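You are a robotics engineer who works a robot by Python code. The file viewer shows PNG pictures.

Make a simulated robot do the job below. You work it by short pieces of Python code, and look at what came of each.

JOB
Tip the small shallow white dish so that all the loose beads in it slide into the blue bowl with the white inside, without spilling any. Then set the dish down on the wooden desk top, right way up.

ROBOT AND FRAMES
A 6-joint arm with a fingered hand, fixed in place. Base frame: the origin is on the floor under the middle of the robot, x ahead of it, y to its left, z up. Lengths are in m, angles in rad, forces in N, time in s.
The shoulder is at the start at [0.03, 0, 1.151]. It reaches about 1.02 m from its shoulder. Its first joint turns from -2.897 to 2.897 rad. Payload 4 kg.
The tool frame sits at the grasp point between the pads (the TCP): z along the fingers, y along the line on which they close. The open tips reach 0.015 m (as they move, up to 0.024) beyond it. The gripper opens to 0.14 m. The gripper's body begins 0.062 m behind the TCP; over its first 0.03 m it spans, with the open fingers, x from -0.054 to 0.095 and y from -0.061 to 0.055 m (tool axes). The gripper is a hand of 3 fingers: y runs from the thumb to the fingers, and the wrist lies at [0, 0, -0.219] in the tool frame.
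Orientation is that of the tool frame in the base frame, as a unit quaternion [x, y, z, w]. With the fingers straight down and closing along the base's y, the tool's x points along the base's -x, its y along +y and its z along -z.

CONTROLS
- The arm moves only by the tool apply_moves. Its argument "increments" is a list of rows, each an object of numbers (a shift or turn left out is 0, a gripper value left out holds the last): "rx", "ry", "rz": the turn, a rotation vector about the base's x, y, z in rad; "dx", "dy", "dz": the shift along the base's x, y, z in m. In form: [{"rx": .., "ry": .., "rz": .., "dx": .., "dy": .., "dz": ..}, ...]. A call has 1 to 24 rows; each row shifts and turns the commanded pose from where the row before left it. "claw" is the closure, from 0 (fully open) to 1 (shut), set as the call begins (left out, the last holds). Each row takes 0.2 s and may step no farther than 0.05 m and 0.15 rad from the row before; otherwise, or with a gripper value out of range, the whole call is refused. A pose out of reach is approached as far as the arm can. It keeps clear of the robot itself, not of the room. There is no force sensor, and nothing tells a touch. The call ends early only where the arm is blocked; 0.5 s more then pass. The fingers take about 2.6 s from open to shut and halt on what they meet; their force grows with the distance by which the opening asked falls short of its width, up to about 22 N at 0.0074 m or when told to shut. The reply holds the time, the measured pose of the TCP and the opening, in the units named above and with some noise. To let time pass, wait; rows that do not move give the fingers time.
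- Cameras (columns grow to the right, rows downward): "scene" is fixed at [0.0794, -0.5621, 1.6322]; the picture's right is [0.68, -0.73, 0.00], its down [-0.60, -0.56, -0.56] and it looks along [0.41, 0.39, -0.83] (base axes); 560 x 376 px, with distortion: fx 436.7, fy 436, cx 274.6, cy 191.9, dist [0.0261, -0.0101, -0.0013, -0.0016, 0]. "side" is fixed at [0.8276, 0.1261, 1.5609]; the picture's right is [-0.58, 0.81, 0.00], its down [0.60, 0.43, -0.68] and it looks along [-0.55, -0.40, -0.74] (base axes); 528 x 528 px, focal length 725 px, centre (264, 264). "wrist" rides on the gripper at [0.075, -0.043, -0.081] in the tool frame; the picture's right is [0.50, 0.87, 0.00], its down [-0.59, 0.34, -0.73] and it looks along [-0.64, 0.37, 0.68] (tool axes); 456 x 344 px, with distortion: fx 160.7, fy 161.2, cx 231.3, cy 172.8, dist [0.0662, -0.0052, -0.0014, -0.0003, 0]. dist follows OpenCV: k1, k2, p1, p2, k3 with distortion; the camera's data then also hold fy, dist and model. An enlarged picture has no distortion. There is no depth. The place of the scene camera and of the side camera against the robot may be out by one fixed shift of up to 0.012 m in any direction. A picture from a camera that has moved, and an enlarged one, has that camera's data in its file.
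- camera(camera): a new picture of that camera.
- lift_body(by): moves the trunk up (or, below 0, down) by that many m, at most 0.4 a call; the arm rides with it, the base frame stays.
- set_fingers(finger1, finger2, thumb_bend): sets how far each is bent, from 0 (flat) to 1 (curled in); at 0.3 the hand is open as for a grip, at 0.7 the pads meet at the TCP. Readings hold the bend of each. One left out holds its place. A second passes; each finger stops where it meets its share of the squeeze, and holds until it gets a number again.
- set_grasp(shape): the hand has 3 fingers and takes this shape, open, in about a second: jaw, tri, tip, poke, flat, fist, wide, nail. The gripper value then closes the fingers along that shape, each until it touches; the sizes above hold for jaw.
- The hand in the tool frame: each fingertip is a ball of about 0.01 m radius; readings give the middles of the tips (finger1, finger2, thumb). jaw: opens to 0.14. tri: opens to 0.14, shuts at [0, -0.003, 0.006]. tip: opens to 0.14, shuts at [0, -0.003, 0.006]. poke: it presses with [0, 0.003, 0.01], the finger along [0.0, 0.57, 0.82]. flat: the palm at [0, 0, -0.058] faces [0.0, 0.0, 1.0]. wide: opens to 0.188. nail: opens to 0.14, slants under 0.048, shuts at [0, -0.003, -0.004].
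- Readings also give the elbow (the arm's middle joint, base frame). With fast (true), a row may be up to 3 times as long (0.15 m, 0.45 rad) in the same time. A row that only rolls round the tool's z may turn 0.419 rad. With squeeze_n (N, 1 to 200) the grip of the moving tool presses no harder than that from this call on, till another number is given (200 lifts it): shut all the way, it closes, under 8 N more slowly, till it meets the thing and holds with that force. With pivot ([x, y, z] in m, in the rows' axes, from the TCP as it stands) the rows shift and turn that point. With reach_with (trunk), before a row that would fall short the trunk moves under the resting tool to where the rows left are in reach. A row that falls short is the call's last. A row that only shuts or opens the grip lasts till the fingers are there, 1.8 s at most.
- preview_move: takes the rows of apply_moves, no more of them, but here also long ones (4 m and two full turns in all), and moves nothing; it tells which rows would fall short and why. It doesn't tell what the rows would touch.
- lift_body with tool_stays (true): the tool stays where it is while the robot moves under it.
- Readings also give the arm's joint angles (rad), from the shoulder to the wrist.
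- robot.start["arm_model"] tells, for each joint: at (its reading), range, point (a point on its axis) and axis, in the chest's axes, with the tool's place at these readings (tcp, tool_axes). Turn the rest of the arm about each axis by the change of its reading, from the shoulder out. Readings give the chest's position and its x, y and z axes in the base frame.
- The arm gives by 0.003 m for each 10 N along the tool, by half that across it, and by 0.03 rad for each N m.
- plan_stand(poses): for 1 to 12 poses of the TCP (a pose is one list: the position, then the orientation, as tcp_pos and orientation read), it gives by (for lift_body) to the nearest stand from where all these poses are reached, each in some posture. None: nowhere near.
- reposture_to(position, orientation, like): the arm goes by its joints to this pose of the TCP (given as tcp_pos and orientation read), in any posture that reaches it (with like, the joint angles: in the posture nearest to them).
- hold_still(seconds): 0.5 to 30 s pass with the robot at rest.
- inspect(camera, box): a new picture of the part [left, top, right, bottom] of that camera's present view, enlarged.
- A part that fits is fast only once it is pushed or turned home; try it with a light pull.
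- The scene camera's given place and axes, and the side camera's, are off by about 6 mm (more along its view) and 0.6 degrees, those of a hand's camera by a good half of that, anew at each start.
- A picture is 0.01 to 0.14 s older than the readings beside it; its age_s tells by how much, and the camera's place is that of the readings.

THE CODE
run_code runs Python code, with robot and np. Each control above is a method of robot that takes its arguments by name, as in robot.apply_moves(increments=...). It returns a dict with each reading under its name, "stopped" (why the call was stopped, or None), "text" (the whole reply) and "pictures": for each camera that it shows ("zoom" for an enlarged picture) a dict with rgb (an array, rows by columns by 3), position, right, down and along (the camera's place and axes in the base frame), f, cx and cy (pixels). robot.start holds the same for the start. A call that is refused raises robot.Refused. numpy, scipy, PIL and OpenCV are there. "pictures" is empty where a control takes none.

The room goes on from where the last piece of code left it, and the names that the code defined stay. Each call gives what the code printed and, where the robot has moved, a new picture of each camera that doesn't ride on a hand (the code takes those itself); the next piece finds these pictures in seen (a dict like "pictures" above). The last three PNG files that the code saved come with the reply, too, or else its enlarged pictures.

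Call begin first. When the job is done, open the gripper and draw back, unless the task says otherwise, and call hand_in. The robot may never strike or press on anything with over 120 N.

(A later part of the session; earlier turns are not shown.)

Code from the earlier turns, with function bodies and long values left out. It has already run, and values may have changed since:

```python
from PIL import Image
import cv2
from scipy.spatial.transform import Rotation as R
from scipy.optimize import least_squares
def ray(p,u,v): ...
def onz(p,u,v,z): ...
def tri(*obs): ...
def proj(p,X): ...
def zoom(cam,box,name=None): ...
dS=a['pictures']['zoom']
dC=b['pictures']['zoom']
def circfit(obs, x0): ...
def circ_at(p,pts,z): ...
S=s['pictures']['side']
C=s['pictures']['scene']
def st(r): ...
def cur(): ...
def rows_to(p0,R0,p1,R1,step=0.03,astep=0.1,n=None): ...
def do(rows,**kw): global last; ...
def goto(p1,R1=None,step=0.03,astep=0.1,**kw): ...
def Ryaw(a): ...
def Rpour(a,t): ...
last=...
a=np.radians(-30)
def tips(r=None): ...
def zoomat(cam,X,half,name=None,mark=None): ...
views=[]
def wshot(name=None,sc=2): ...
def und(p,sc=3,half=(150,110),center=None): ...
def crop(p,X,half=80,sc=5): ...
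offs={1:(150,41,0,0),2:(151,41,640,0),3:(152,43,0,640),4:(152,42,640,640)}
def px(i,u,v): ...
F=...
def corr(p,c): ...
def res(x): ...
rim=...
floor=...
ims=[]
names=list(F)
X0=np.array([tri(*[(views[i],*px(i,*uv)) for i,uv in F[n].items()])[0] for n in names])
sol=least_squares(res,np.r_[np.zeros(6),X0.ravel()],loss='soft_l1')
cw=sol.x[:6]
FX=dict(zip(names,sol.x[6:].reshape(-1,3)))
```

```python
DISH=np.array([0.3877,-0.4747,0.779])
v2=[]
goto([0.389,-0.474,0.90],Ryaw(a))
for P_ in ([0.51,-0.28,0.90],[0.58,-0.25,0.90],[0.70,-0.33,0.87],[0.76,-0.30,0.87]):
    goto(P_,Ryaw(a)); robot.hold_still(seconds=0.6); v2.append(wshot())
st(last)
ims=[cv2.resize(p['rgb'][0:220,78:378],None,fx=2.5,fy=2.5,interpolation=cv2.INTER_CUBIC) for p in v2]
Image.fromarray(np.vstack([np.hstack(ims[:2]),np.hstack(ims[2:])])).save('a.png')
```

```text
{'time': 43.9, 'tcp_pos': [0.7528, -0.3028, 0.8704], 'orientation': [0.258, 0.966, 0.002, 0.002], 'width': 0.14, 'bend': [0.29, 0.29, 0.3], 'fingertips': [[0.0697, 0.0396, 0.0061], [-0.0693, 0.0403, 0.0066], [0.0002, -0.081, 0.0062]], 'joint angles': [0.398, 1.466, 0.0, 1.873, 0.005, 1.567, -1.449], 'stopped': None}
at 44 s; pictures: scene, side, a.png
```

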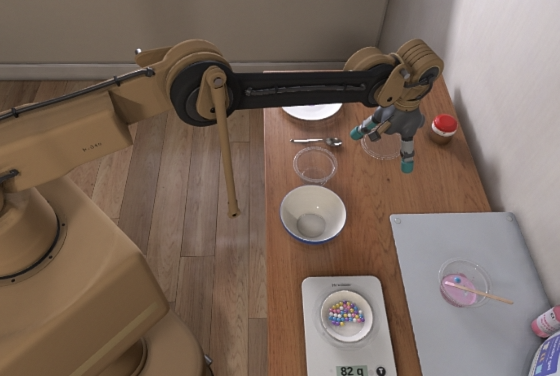

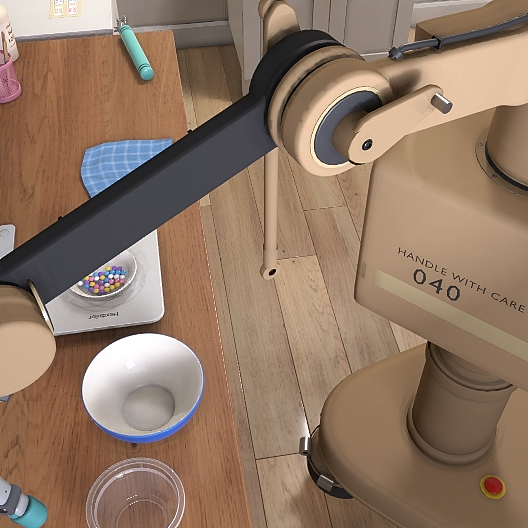

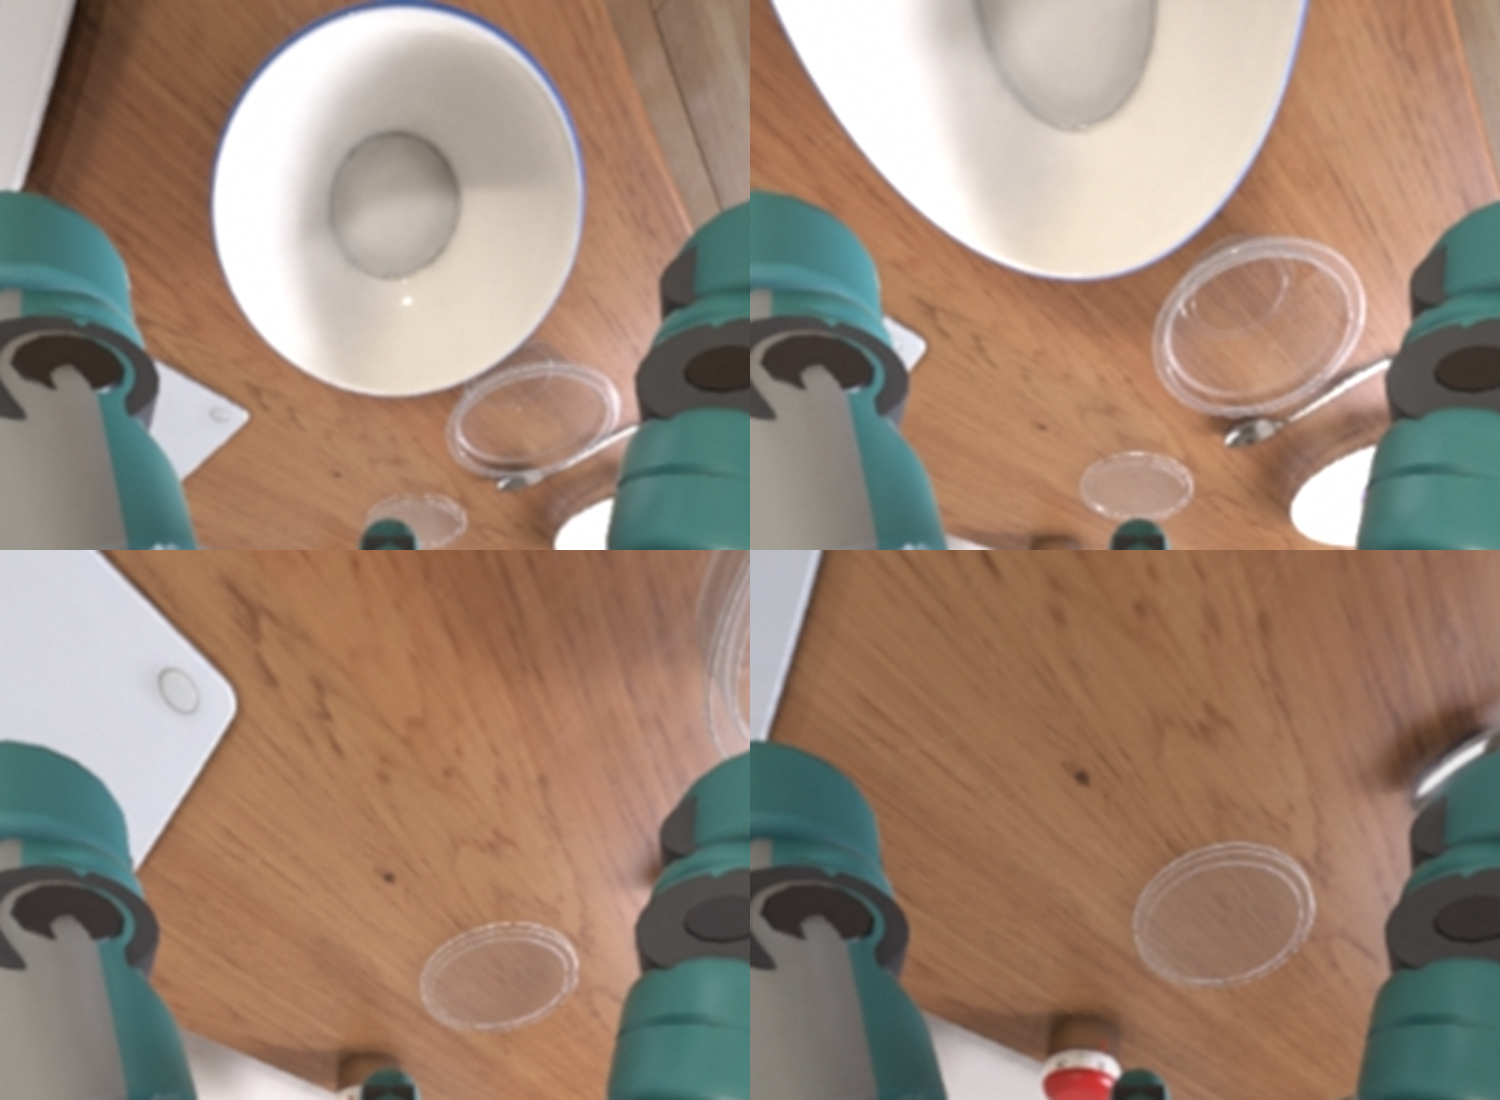

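```python
def p2(i,u,v):
    ox,oy=(i%2)*750,(i//2)*550
    return (78+(u-ox+.5)/2.5-.5,(v-oy+.5)/2.5-.5)
W=[corr(p,cw) for p in v2]
br={0:[(211,200),(260,62),(395,2),(530,65),(585,200),(530,335),(397,396),(262,335)],1:[(772,0),(880,175),(1075,281),(1230,200),(1307,10)]}
print('bowl rim',circfit([(W[i],[p2(i,*q) for q in br[i]]) for i in br],[.51,-.28,.81,.07]))
bf={0:[(330,205),(395,131),(460,205),(395,279)],1:[(977,10),(1075,130),(1155,20),(1010,90)]}
print('bowl floor',circfit([(W[i],[p2(i,*q) for q in bf[i]]) for i in bf],[.51,-.28,.75,.03]))
print('knot',tri((W[0],*p2(0,337,474)),(W[1],*p2(1,1042,427)),(W[2],*p2(2,389,878)),(W[3],*p2(3,1081,777))))
print('rivet',tri((W[0],*p2(0,220,414)),(W[2],*p2(2,179,691))))
print('rod end',tri((S,269,271),(C,234,213)),last['elbow'])
for n,(i,u,v) in dict(matc=(2,237,700),mat2=(2,140,865),lidnear=(2,470,928),lidnear2=(3,1170,858),lidl=(3,1133,920)).items(): print(n,onz(W[i],*p2(i,u,v),0.74).round(3))
print(circ_at(W[3],[p2(3,*q) for q in [(1133,920),(1170,858),(1240,842),(1315,905),(1280,965),(1200,987)]],0.745))
print(circ_at(W[1],[p2(1,*q) for q in [(1154,350),(1200,262),(1280,236),(1365,300),(1310,385),(1220,415)]],0.785))
```

```text
bowl rim (array([ 0.50863853, -0.27713017,  0.8139724 ,  0.07333312]), np.float64(0.0007379977007161699))
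bowl floor (array([ 0.50860295, -0.27734562,  0.75815107,  0.03343506]), np.float64(0.000744138026461207))
knot (array([ 0.75122251, -0.33013416,  0.7416167 ]), [np.float64(0.0010392316624106151), np.float64(0.0007507310818038025), np.float64(0.00047239041591482916), np.float64(0.0005910176116307652)])
rivet (array([ 0.66282293, -0.41674159,  0.7470427 ]), [np.float64(0.0005081862483892552), np.float64(0.000508186248389212)])
rod end (array([ 0.34892362, -0.20665505,  0.91658973]), [np.float64(0.0028202275768061825), np.float64(0.0028202275768061612)]) [0.365, -0.1399, 1.1891]
matc [ 0.667 -0.397  0.74 ]
mat2 [ 0.747 -0.474  0.74 ]
lidnear [ 0.789 -0.275  0.74 ]
lidnear2 [ 0.795 -0.284  0.74 ]
lidl [ 0.84  -0.305  0.74 ]
(array([ 0.8417, -0.2475,  0.0592]), np.float64(0.00133))
(array([ 0.6321, -0.1848,  0.057 ]), np.float64(0.00172))
at 44 s; pictures: none, as the robot has not moved
```

```python
BOWL=np.array([0.5086,-0.2773,0.813]); DESK=0.741
ag=np.radians(-40); ap=np.radians(-20)
goto([0.70,-0.33,0.92],Ryaw(a))
goto([DISH[0],DISH[1],0.92],Ryaw(ag),step=0.04)
last=robot.lift_body(by=-0.13,tool_stays=True); print(last['text'])
dp=Ryaw(ap).apply([0,1,0])
LIP=np.array([0,0.0515,0.001])
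def pourpose(t,lipz,back=0.018):
    Rr=Rpour(ap,np.radians(t)); lip=np.r_[BOWL[:2]-dp[:2]*back,lipz]
    return lip-Rr.apply(LIP),Rr
path=[cur(),(np.r_[DISH[:2],0.78],Ryaw(ag)),(np.r_[DISH[:2],0.85],Ryaw(ag)),pourpose(0,0.85)]+[pourpose(t,0.822) for t in (30,50,70,90)]+[pourpose(0,0.87),(np.array([.725,-.325,.87]),Ryaw(ap)),(np.array([.725,-.325,.755]),Ryaw(ap))]
rows=[]
for A,B in zip(path[:-1],path[1:]): rows+=rows_to(A[0],A[1],B[0],B[1],n=1)
print(robot.preview_move(increments=rows)['text'])
```

```text
time: 50.3
tcp_pos: [0.3894, -0.4766, 0.9221]
orientation: [0.342, 0.94, 0.002, 0.0]
width: 0.14
shape: jaw
bend: [0.29, 0.29, 0.3]
fingertips: [[0.0697, 0.0396, 0.0061], [-0.0693, 0.0403, 0.0066], [0.0002, -0.081, 0.0062]]
joint angles: [0.927, 0.616, 0.0, 2.126, 0.003, 1.574, -1.799]
elbow: [0.1534, -0.1682, 1.3181]
trunk travel left (down, up): [-0.02, 0.57]
chest position: [0.0011, -0.0008, 1.0206]
chest axes: [[1.0, 0.0, -0.0002], [0.0, 1.0, 0.0001], [0.0002, -0.0001, 1.0]]
every row is in reach
fingertips at the last pose, as now bent (base frame): [[0.671, -0.262, 0.748], [0.803, -0.311, 0.748], [0.696, -0.399, 0.748]]
at 50 s; pictures: scene, side
```

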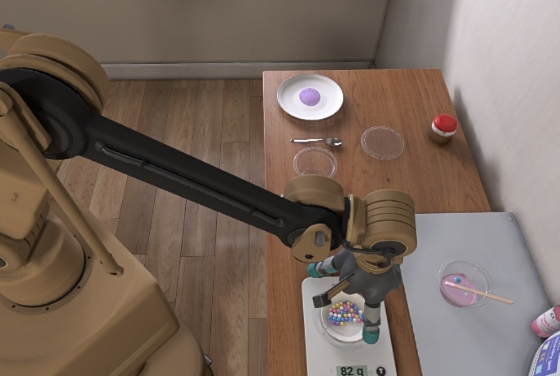

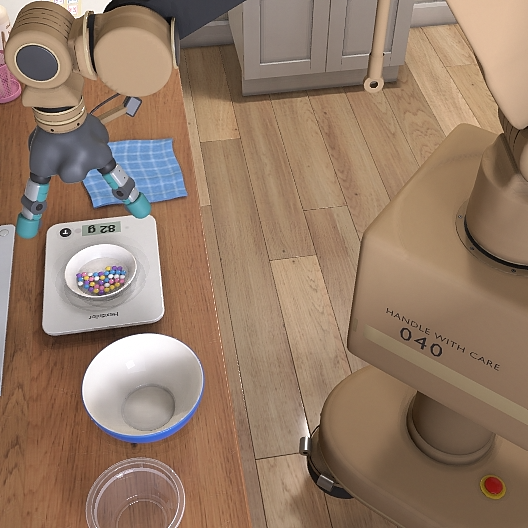

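```python
goto([DISH[0],DISH[1],0.83],Ryaw(ag),step=0.025,claw=0.12); st(last)
goto([DISH[0],DISH[1],0.79],Ryaw(ag),step=0.01); last=robot.hold_still(seconds=0.5); st(last)
print(tips().round(4))
w=wshot('a.png')
z1=zoomat('side',DISH,62,'b.png',tips()); z2=zoomat('scene',DISH,42,'c.png',tips())
```

```text
{'time': 51.6, 'tcp_pos': [0.3858, -0.4733, 0.8294], 'orientation': [0.342, 0.94, 0.002, 0.0], 'width': 0.1229, 'bend': [0.35, 0.35, 0.35], 'fingertips': [[0.0618, 0.0357, 0.0054], [-0.0621, 0.0359, 0.0049], [0.0008, -0.0718, 0.0065]], 'joint angles': [0.927, 0.764, 0.0, 2.344, 0.003, 1.573, -1.799], 'stopped': None}
{'time': 53.5, 'tcp_pos': [0.3892, -0.4754, 0.7894], 'orientation': [0.342, 0.94, -0.002, -0.002], 'width': 0.1229, 'bend': [0.35, 0.35, 0.35], 'fingertips': [[0.0618, 0.0357, 0.0054], [-0.0621, 0.0359, 0.0049], [0.0008, -0.0718, 0.0065]], 'joint angles': [0.923, 0.85, 0.0, 2.421, -0.005, 1.573, -1.796], 'stopped': None}
[[ 0.3648 -0.4083  0.784 ]
 [ 0.4598 -0.4878  0.7842]
 [ 0.3424 -0.5299  0.7833]]
at 54 s; pictures: scene, side, a.png, b.png, c.png
```

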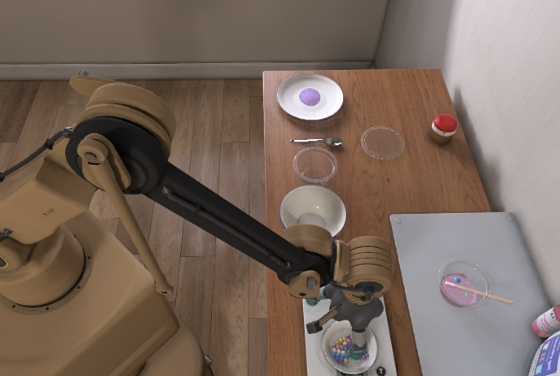

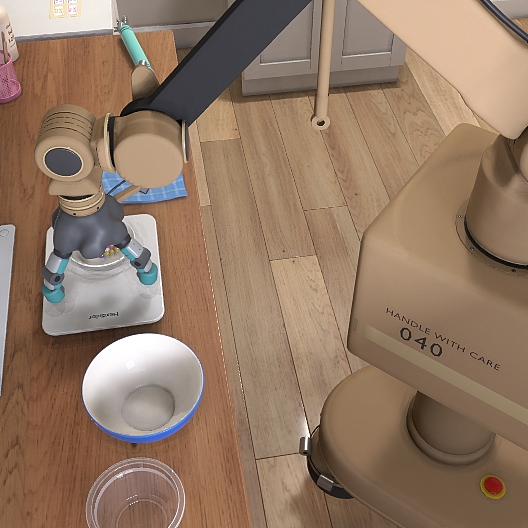

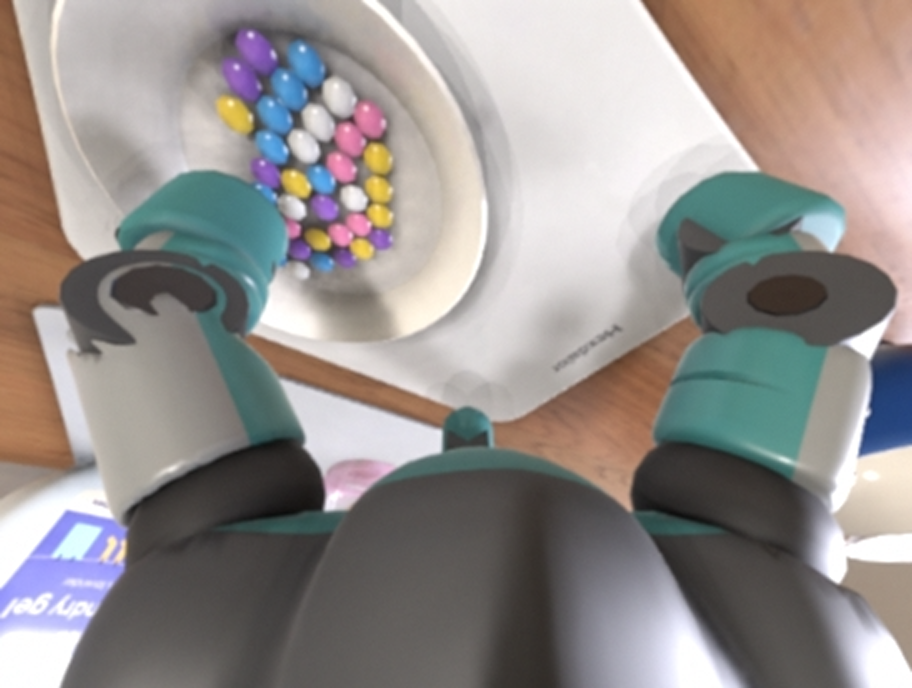

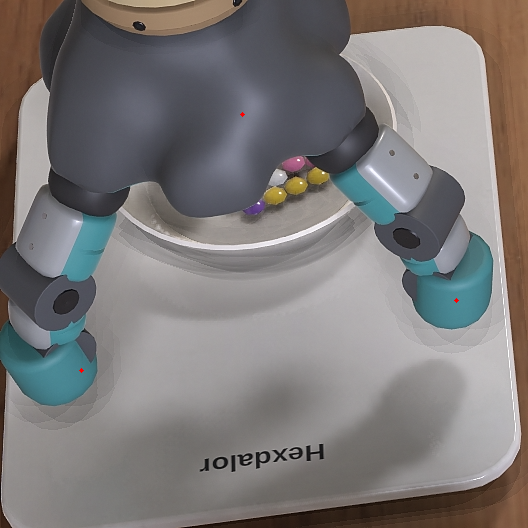

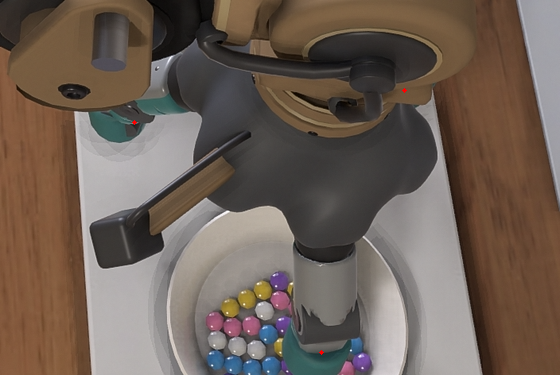

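```python
w_low=w
p,Rr=cur()
do([{'dz':0.005}]*4+[{'dz':0.012}]*5); last=robot.hold_still(seconds=1.0); st(last)
w=wshot('a.png')
z1=zoom('side',[30,180,180,330],'b.png'); z2=zoom('scene',[290,276,439,376],'c.png')
```

```text
{'time': 56.7, 'tcp_pos': [0.3884, -0.4747, 0.87], 'orientation': [0.342, 0.94, -0.002, -0.002], 'width': 0.1229, 'bend': [0.35, 0.35, 0.35], 'fingertips': [[0.0618, 0.0357, 0.0054], [-0.0621, 0.0359, 0.0049], [0.0008, -0.0718, 0.0065]], 'joint angles': [0.923, 0.696, 0.0, 2.248, -0.005, 1.573, -1.794], 'stopped': None}
at 57 s; pictures: scene, side, a.png, b.png, c.png
```

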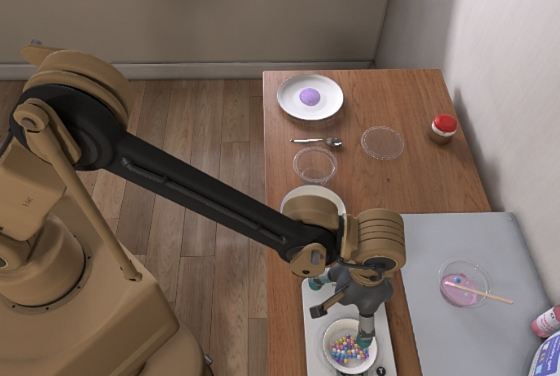

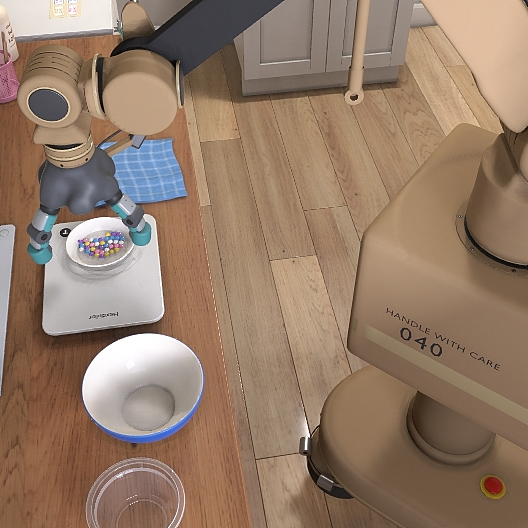

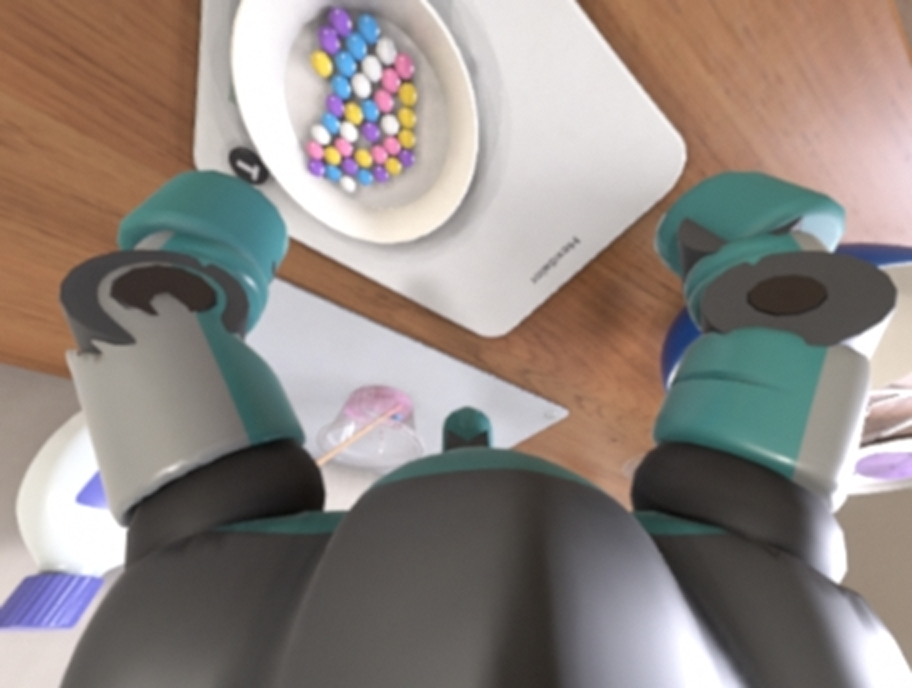

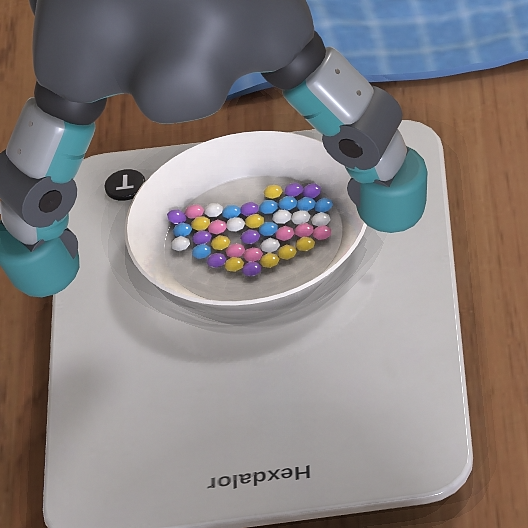

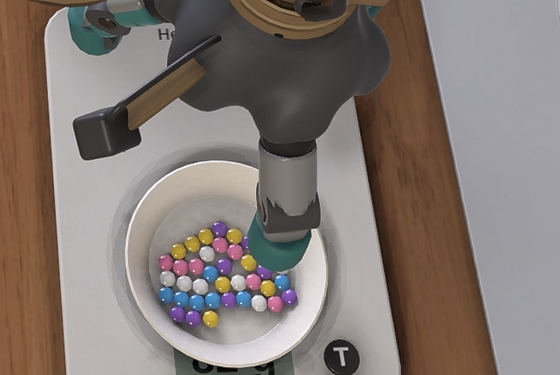

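```python
print(circ_at(corr(w,cw),[((u+.5)/2-.5,(v+.5)/2-.5) for u,v in [(231,50),(260,155),(320,220),(390,243),(455,208),(479,120),(430,5)]],0.779))
print(circ_at(z2,[(125,250),(150,192),(215,161),(327,275),(300,338),(235,368),(160,333)],0.779))
D2=circ_at(corr(w,cw),[((u+.5)/2-.5,(v+.5)/2-.5) for u,v in [(231,50),(260,155),(320,220),(390,243),(455,208),(479,120),(430,5)]],0.779)[0]
goto([D2[0],D2[1],0.87],Ryaw(ag),step=0.02); last=robot.hold_still(seconds=0.5); wa=wshot()
goto([D2[0],D2[1],0.825],Ryaw(ag),step=0.015); last=robot.hold_still(seconds=1.0); st(last); wb=wshot()
def circ3(c,r,n=36):
    t=np.linspace(0,2*np.pi,n,endpoint=False); return np.c_[c[0]+r*np.cos(t),c[1]+r*np.sin(t),np.full(n,c[2])]
def overlay(p,pts,box=(128,20,328,220),sc=4):
    l,t,r_,b_=box
    im=cv2.resize(p['rgb'][t:b_,l:r_],None,fx=sc,fy=sc,interpolation=cv2.INTER_CUBIC)
    for q in proj(corr(p,cw),pts): cv2.circle(im,(int(round((q[0]-l+.5)*sc-.5)),int(round((q[1]-t+.5)*sc-.5))),2,(255,0,0),-1)
    return im
Image.fromarray(np.hstack([overlay(p,circ3([D2[0],D2[1],.779],.0515)) for p in (wa,wb)])).save('a.png')
```

```text
(array([ 0.3451, -0.5151,  0.0516]), np.float64(0.00033))
(array([ 0.3446, -0.5108,  0.0507]), np.float64(0.00054))
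{'time': 60.2, 'tcp_pos': [0.3423, -0.5146, 0.8245], 'orientation': [0.343, 0.939, 0.003, 0.0], 'width': 0.1229, 'bend': [0.35, 0.35, 0.35], 'fingertips': [[0.0618, 0.0357, 0.0054], [-0.0621, 0.0359, 0.0049], [0.0008, -0.0718, 0.0065]], 'joint angles': [1.026, 0.794, 0.0, 2.33, 0.005, 1.574, -1.897], 'stopped': None}
at 60 s; pictures: scene, side, a.png
```

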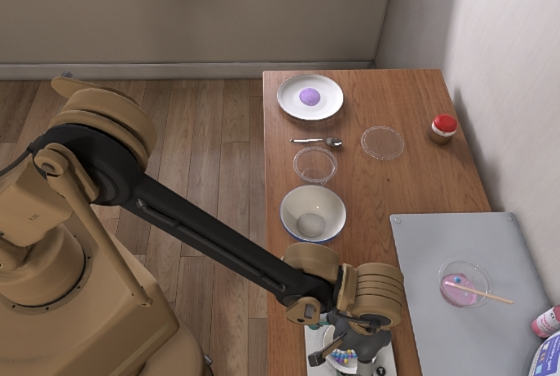

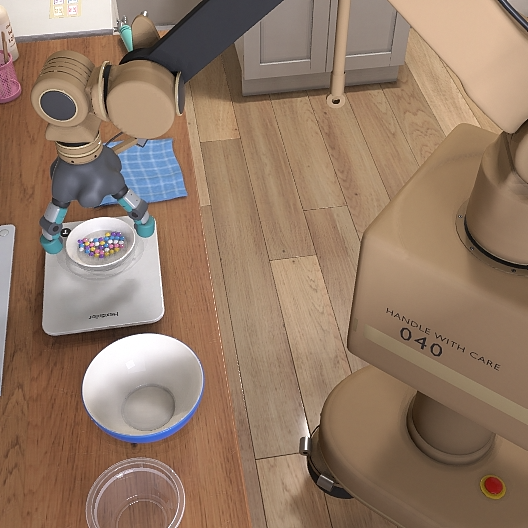

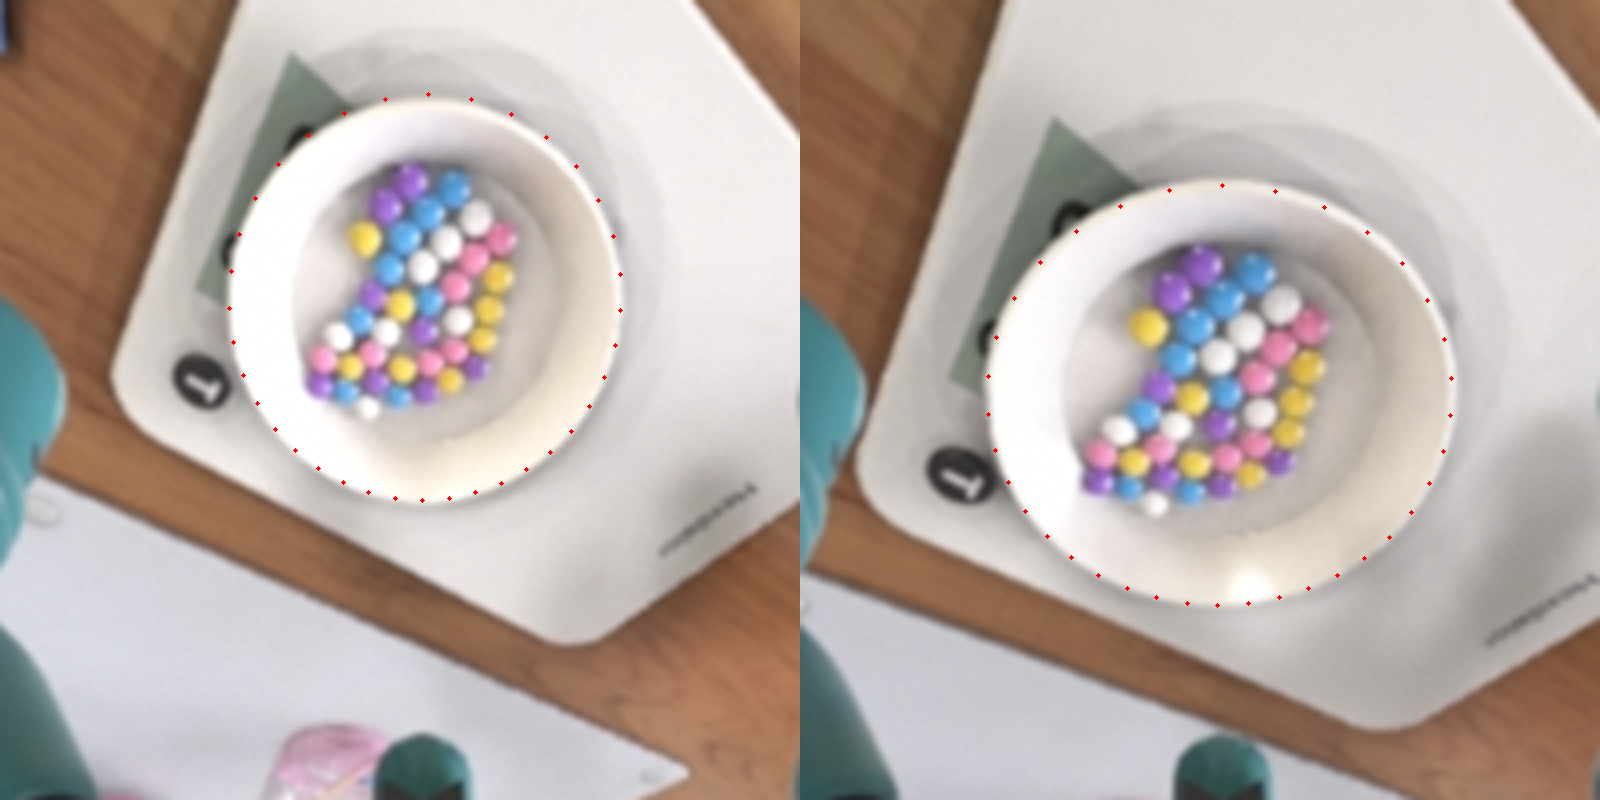

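```python
DISH=np.array([0.3449,-0.5150,0.779])
goto([DISH[0],DISH[1],0.802],Ryaw(ag),step=0.008); last=robot.hold_still(seconds=0.8); st(last); wa=wshot()
Image.fromarray(overlay(wa,circ3(DISH,.0515),box=(28,20,428,260),sc=3)).save('a.png')
print(tips().round(4))
```

```text
{'time': 62.0, 'tcp_pos': [0.3465, -0.5155, 0.8033], 'orientation': [0.339, 0.941, -0.002, -0.002], 'width': 0.1229, 'bend': [0.35, 0.35, 0.35], 'fingertips': [[0.0618, 0.0357, 0.0054], [-0.0621, 0.0359, 0.0049], [0.0008, -0.0718, 0.0065]], 'joint angles': [1.019, 0.841, 0.0, 2.372, -0.003, 1.573, -1.899], 'stopped': None}
[[ 0.3216 -0.4486  0.7979]
 [ 0.4172 -0.5275  0.7981]
 [ 0.3001 -0.5703  0.7972]]
at 62 s; pictures: scene, side, a.png
```

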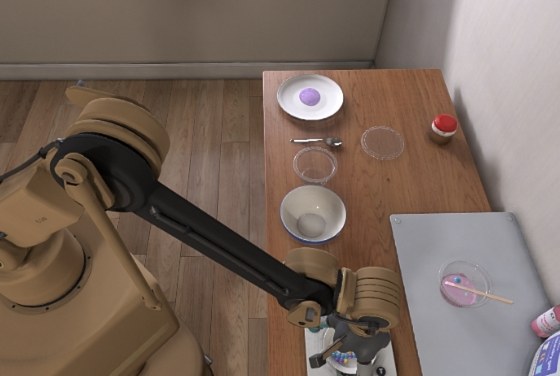

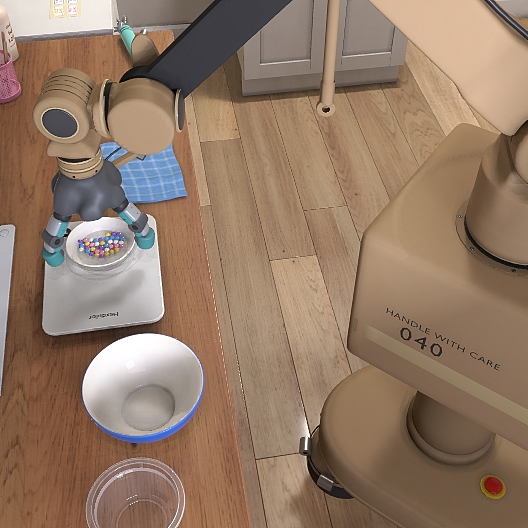

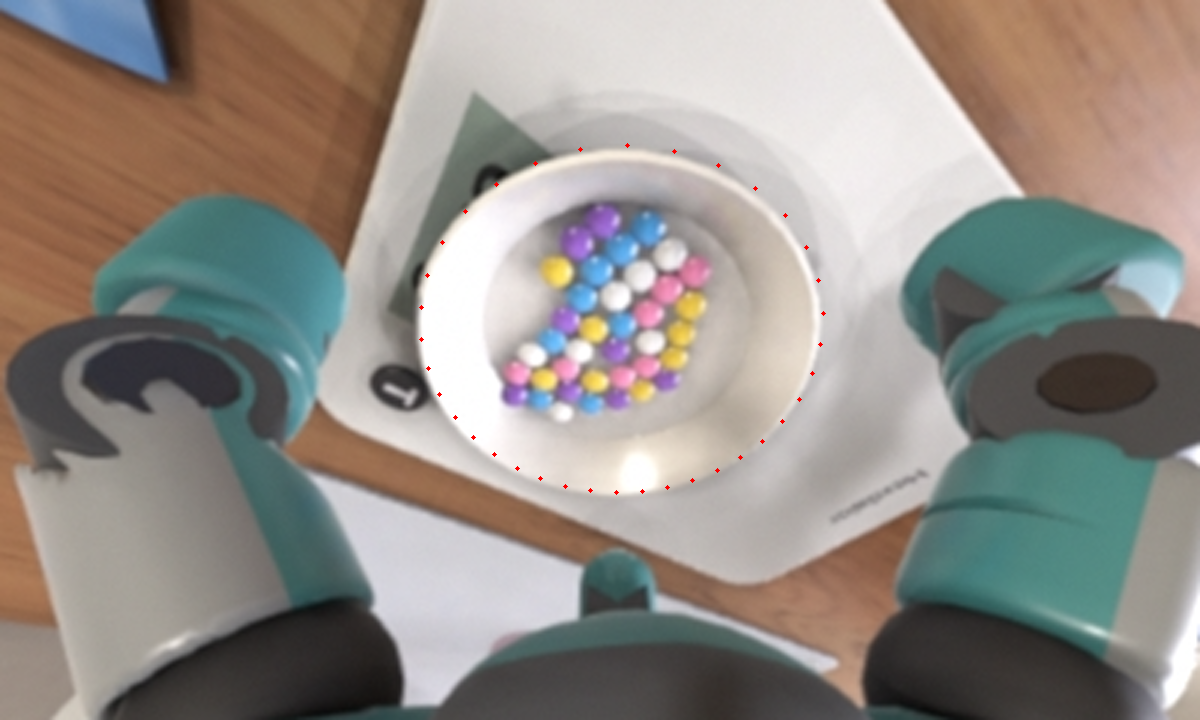

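```python
do([{'dz':-0.0056,'dx':-0.0002}]*4); last=robot.hold_still(seconds=0.8); st(last); wa=wshot()
Image.fromarray(overlay(wa,circ3(DISH,.0515),box=(28,20,428,260),sc=3)).save('a.png')
print(tips().round(4))
z1=zoomat('side',DISH,62,'b.png',tips())
```

```text
{'time': 64.0, 'tcp_pos': [0.3471, -0.5152, 0.7798], 'orientation': [0.339, 0.941, -0.002, -0.002], 'width': 0.1229, 'bend': [0.35, 0.35, 0.35], 'fingertips': [[0.0618, 0.0357, 0.0054], [-0.0621, 0.0359, 0.0049], [0.0008, -0.0718, 0.0065]], 'joint angles': [1.019, 0.887, 0.0, 2.416, -0.003, 1.573, -1.899], 'stopped': None}
[[ 0.3222 -0.4483  0.7744]
 [ 0.4178 -0.5272  0.7746]
 [ 0.3007 -0.57    0.7737]]
at 64 s; pictures: scene, side, a.png, b.png
```

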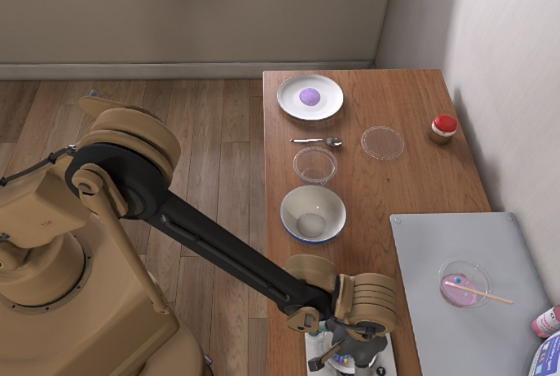

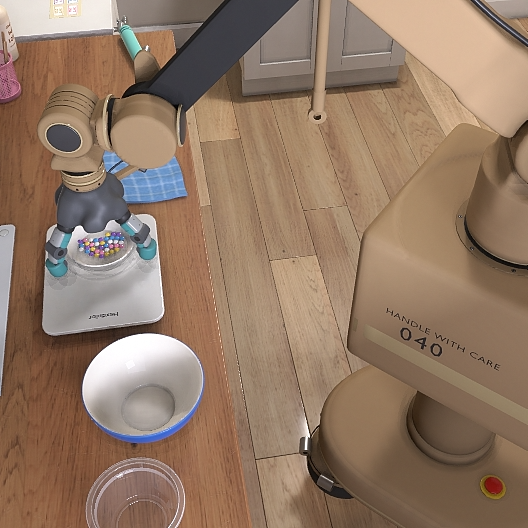

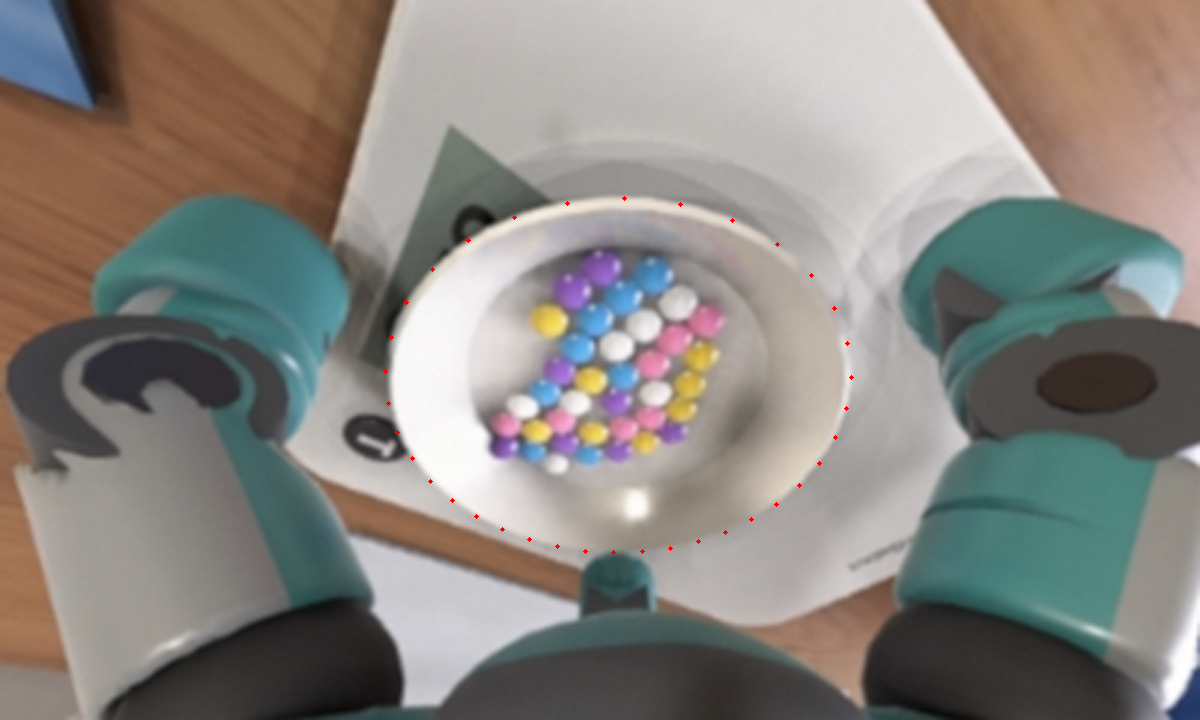

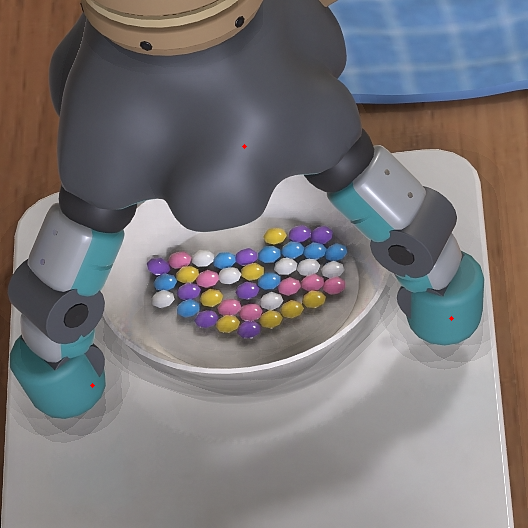

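```python
do([{'dx':-0.0015,'dz':0.0005}])
last=robot.apply_moves(increments=[{}]*3,claw=1.0,squeeze_n=7); st(last)
last=robot.hold_still(seconds=1.5); st(last); print(last['text']); wa=wshot()
Image.fromarray(overlay(wa,circ3(DISH,.0515),box=(28,20,428,260),sc=3)).save('a.png')
print(tips().round(4))
z1=zoomat('side',DISH,62,'b.png',tips())
```

```text
{'time': 66.1, 'tcp_pos': [0.3446, -0.5156, 0.7808], 'orientation': [0.339, 0.941, -0.002, -0.002], 'width': 0.0977, 'bend': [0.42, 0.43, 0.42], 'fingertips': [[0.051, 0.0295, 0.0051], [-0.0508, 0.0289, 0.0068], [0.0002, -0.0603, 0.0047]], 'joint angles': [1.021, 0.885, 0.0, 2.417, -0.003, 1.573, -1.901], 'stopped': None}
{'time': 67.6, 'tcp_pos': [0.3446, -0.5156, 0.7809], 'orientation': [0.339, 0.941, -0.002, -0.002], 'width': 0.0977, 'bend': [0.42, 0.43, 0.42], 'fingertips': [[0.051, 0.0295, 0.0051], [-0.05, 0.0289, 0.0053], [0.0002, -0.0603, 0.0047]], 'joint angles': [1.021, 0.885, 0.0, 2.417, -0.003, 1.573, -1.901], 'stopped': None}
time: 67.6
tcp_pos: [0.3446, -0.5156, 0.7809]
orientation: [0.339, 0.941, -0.002, -0.002]
width: 0.0977
shape: jaw
bend: [0.42, 0.43, 0.42]
fingertips: [[0.051, 0.0295, 0.0051], [-0.05, 0.0289, 0.0053], [0.0002, -0.0603, 0.0047]]
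joint angles: [1.021, 0.885, 0.0, 2.417, -0.003, 1.573, -1.901]
elbow: [0.1785, -0.2405, 1.2541]
trunk travel left (down, up): [-0.02, 0.57]
chest position: [0.0011, -0.0009, 1.0206]
chest axes: [[1.0, 0.0, -0.0002], [0.0, 1.0, 0.0002], [0.0002, -0.0002, 1.0]]
[[ 0.3241 -0.4604  0.7758]
 [ 0.4015 -0.5252  0.7753]
 [ 0.306  -0.5619  0.7765]]
at 68 s; pictures: scene, side, a.png, b.png
```

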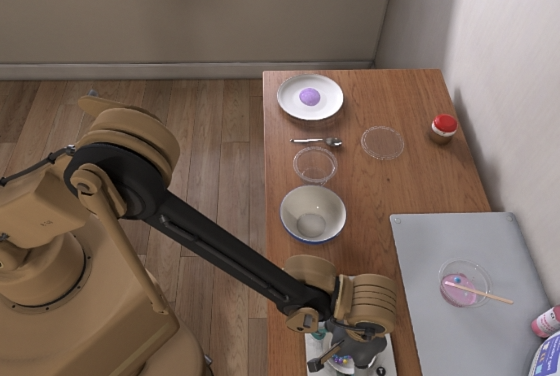

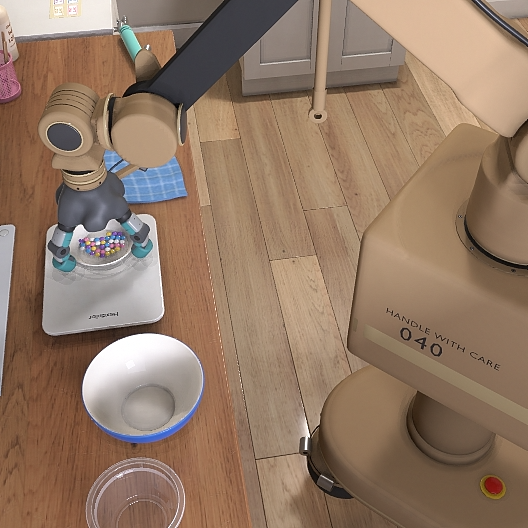

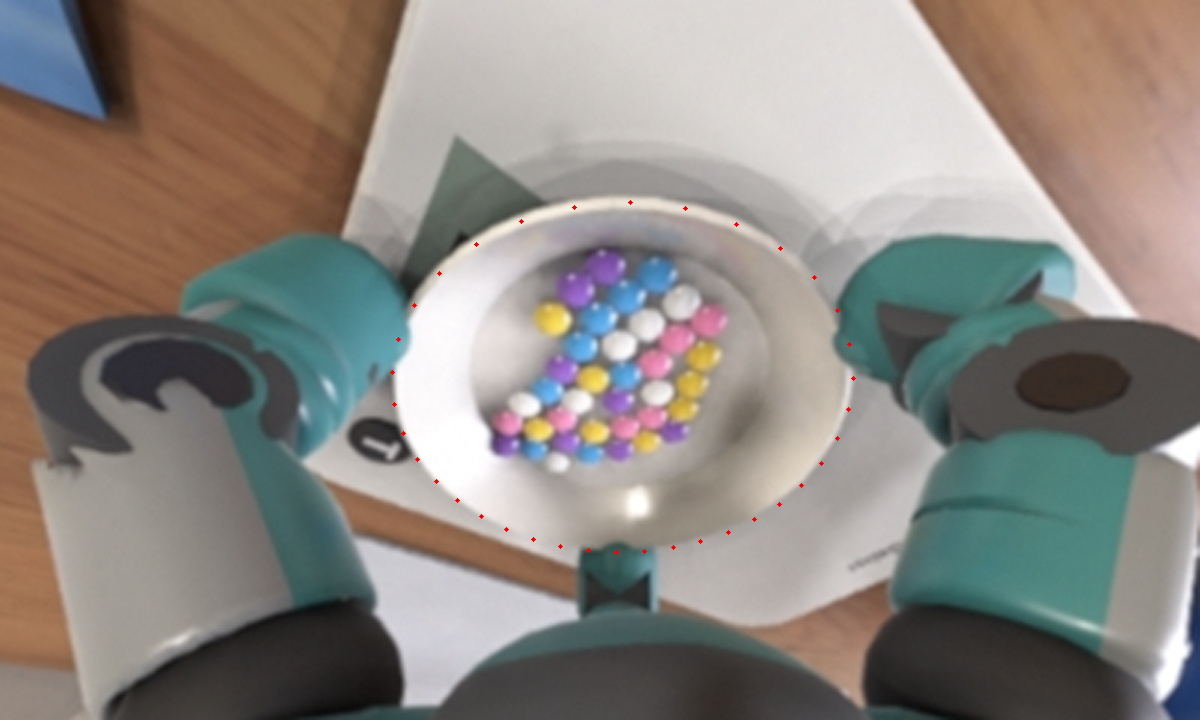

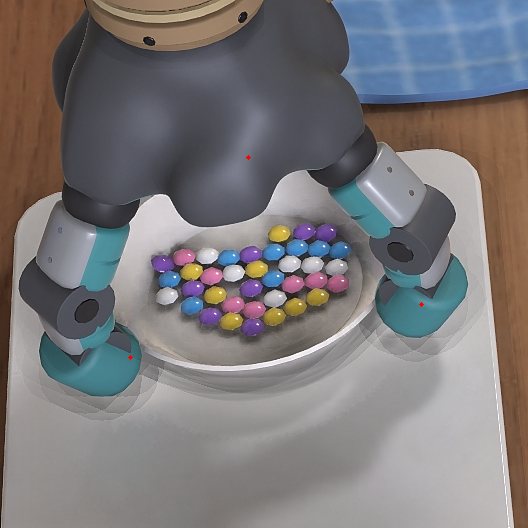

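```python
def rimtool(p,c=(0,0,0.002),r=.0515):
    return np.array(p['tcp'])+R.from_quat(p['q']).apply(circ3(c,r))
do([{'dz':0.001},{'dz':0.002},{'dz':0.003},{'dz':0.003},{'dz':0.002},{'dz':0.001}]); last=robot.hold_still(seconds=2); st(last); wa=wshot()
Image.fromarray(overlay(wa,rimtool(wa),box=(28,20,428,260),sc=3)).save('a.png')
z1=zoomat('side',DISH,62,'b.png')
```

```text
{'time': 71.0, 'tcp_pos': [0.3444, -0.5162, 0.7912], 'orientation': [0.339, 0.941, -0.002, -0.002], 'width': 0.0972, 'bend': [0.42, 0.43, 0.42], 'fingertips': [[0.051, 0.0295, 0.0051], [-0.05, 0.0289, 0.0053], [-0.0001, -0.0596, 0.0056]], 'joint angles': [1.021, 0.86, 0.0, 2.395, -0.003, 1.573, -1.901], 'stopped': None}
at 71 s; pictures: scene, side, a.png, b.png
```

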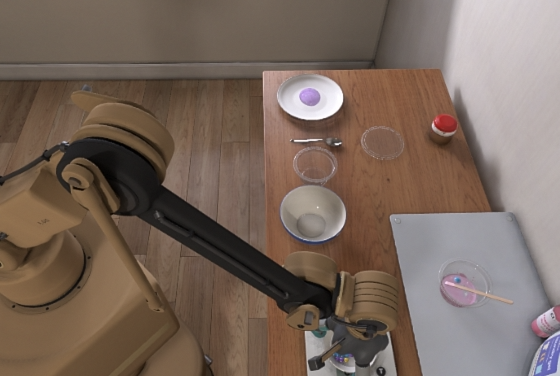

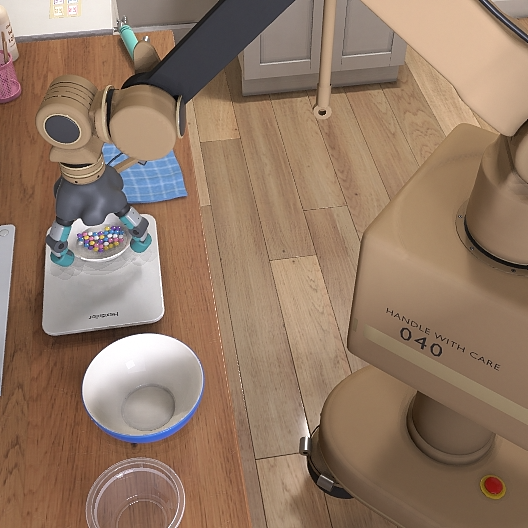

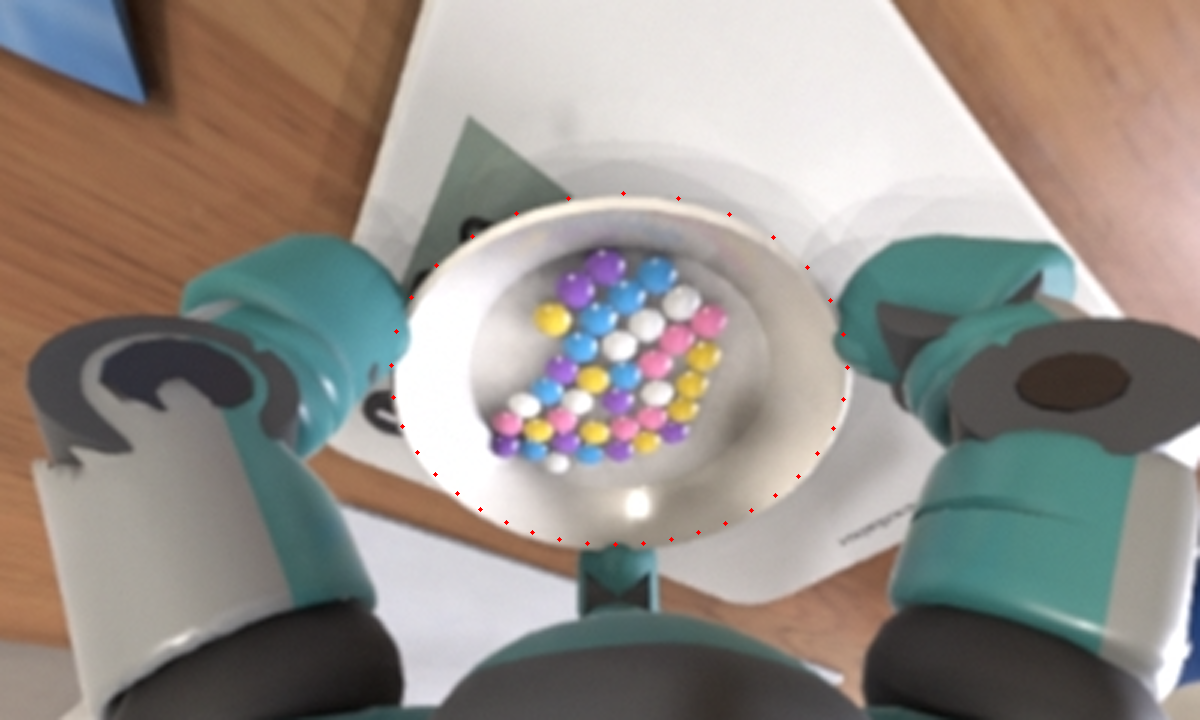

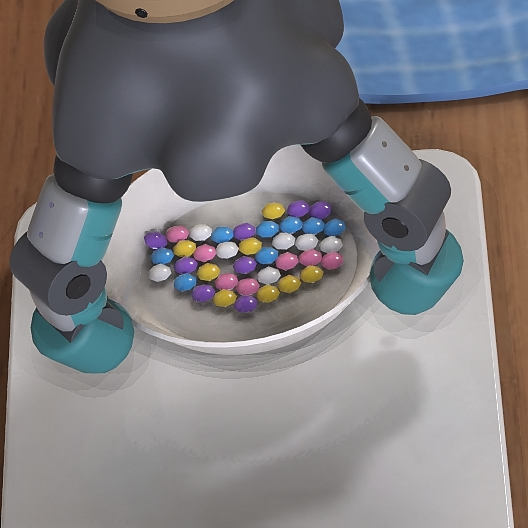

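```python
def smooth(p1,R1,n,p0=None,R0=None):
    if p0 is None: p0,R0=cur()
    dp_=np.array(p1)-p0; rv=(R1*R0.inv()).as_rotvec()
    s_=0.5-0.5*np.cos(np.linspace(0,np.pi,n+1)); ds=np.diff(s_)
    return [dict(dx=float(dp_[0]*k),dy=float(dp_[1]*k),dz=float(dp_[2]*k),rx=float(rv[0]*k),ry=float(rv[1]*k),rz=float(rv[2]*k)) for k in ds]
p,Rr=cur()
do(smooth([p[0],p[1],0.865],Rr,14)); st(last)
P0,R0_=pourpose(0,0.864)
do(smooth(P0,R0_,24)); last=robot.hold_still(seconds=1); st(last); wa=wshot()
Image.fromarray(overlay(wa,np.vstack([rimtool(wa),circ3(BOWL,.0733)]),box=(28,0,428,260),sc=3)).save('a.png')
z1=zoomat('side',BOWL,100,'b.png');z2=zoomat('scene',BOWL,60,'c.png')
```

```text
{'time': 74.3, 'tcp_pos': [0.3442, -0.5159, 0.8658], 'orientation': [0.339, 0.941, -0.002, -0.002], 'width': 0.097, 'bend': [0.42, 0.43, 0.42], 'fingertips': [[0.051, 0.0295, 0.0051], [-0.0514, 0.0285, 0.0054], [-0.0004, -0.0604, 0.0047]], 'joint angles': [1.021, 0.723, 0.0, 2.241, -0.003, 1.573, -1.901], 'stopped': None}
{'time': 80.6, 'tcp_pos': [0.4858, -0.3416, 0.865], 'orientation': [0.174, 0.985, 0.003, 0.0], 'width': 0.097, 'bend': [0.42, 0.43, 0.42], 'fingertips': [[0.051, 0.0295, 0.0051], [-0.0514, 0.0285, 0.0054], [-0.0004, -0.0604, 0.0047]], 'joint angles': [0.648, 0.651, 0.0, 2.307, 0.005, 1.573, -1.868], 'stopped': None}
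at 81 s; pictures: scene, side, a.png, b.png, c.png
```

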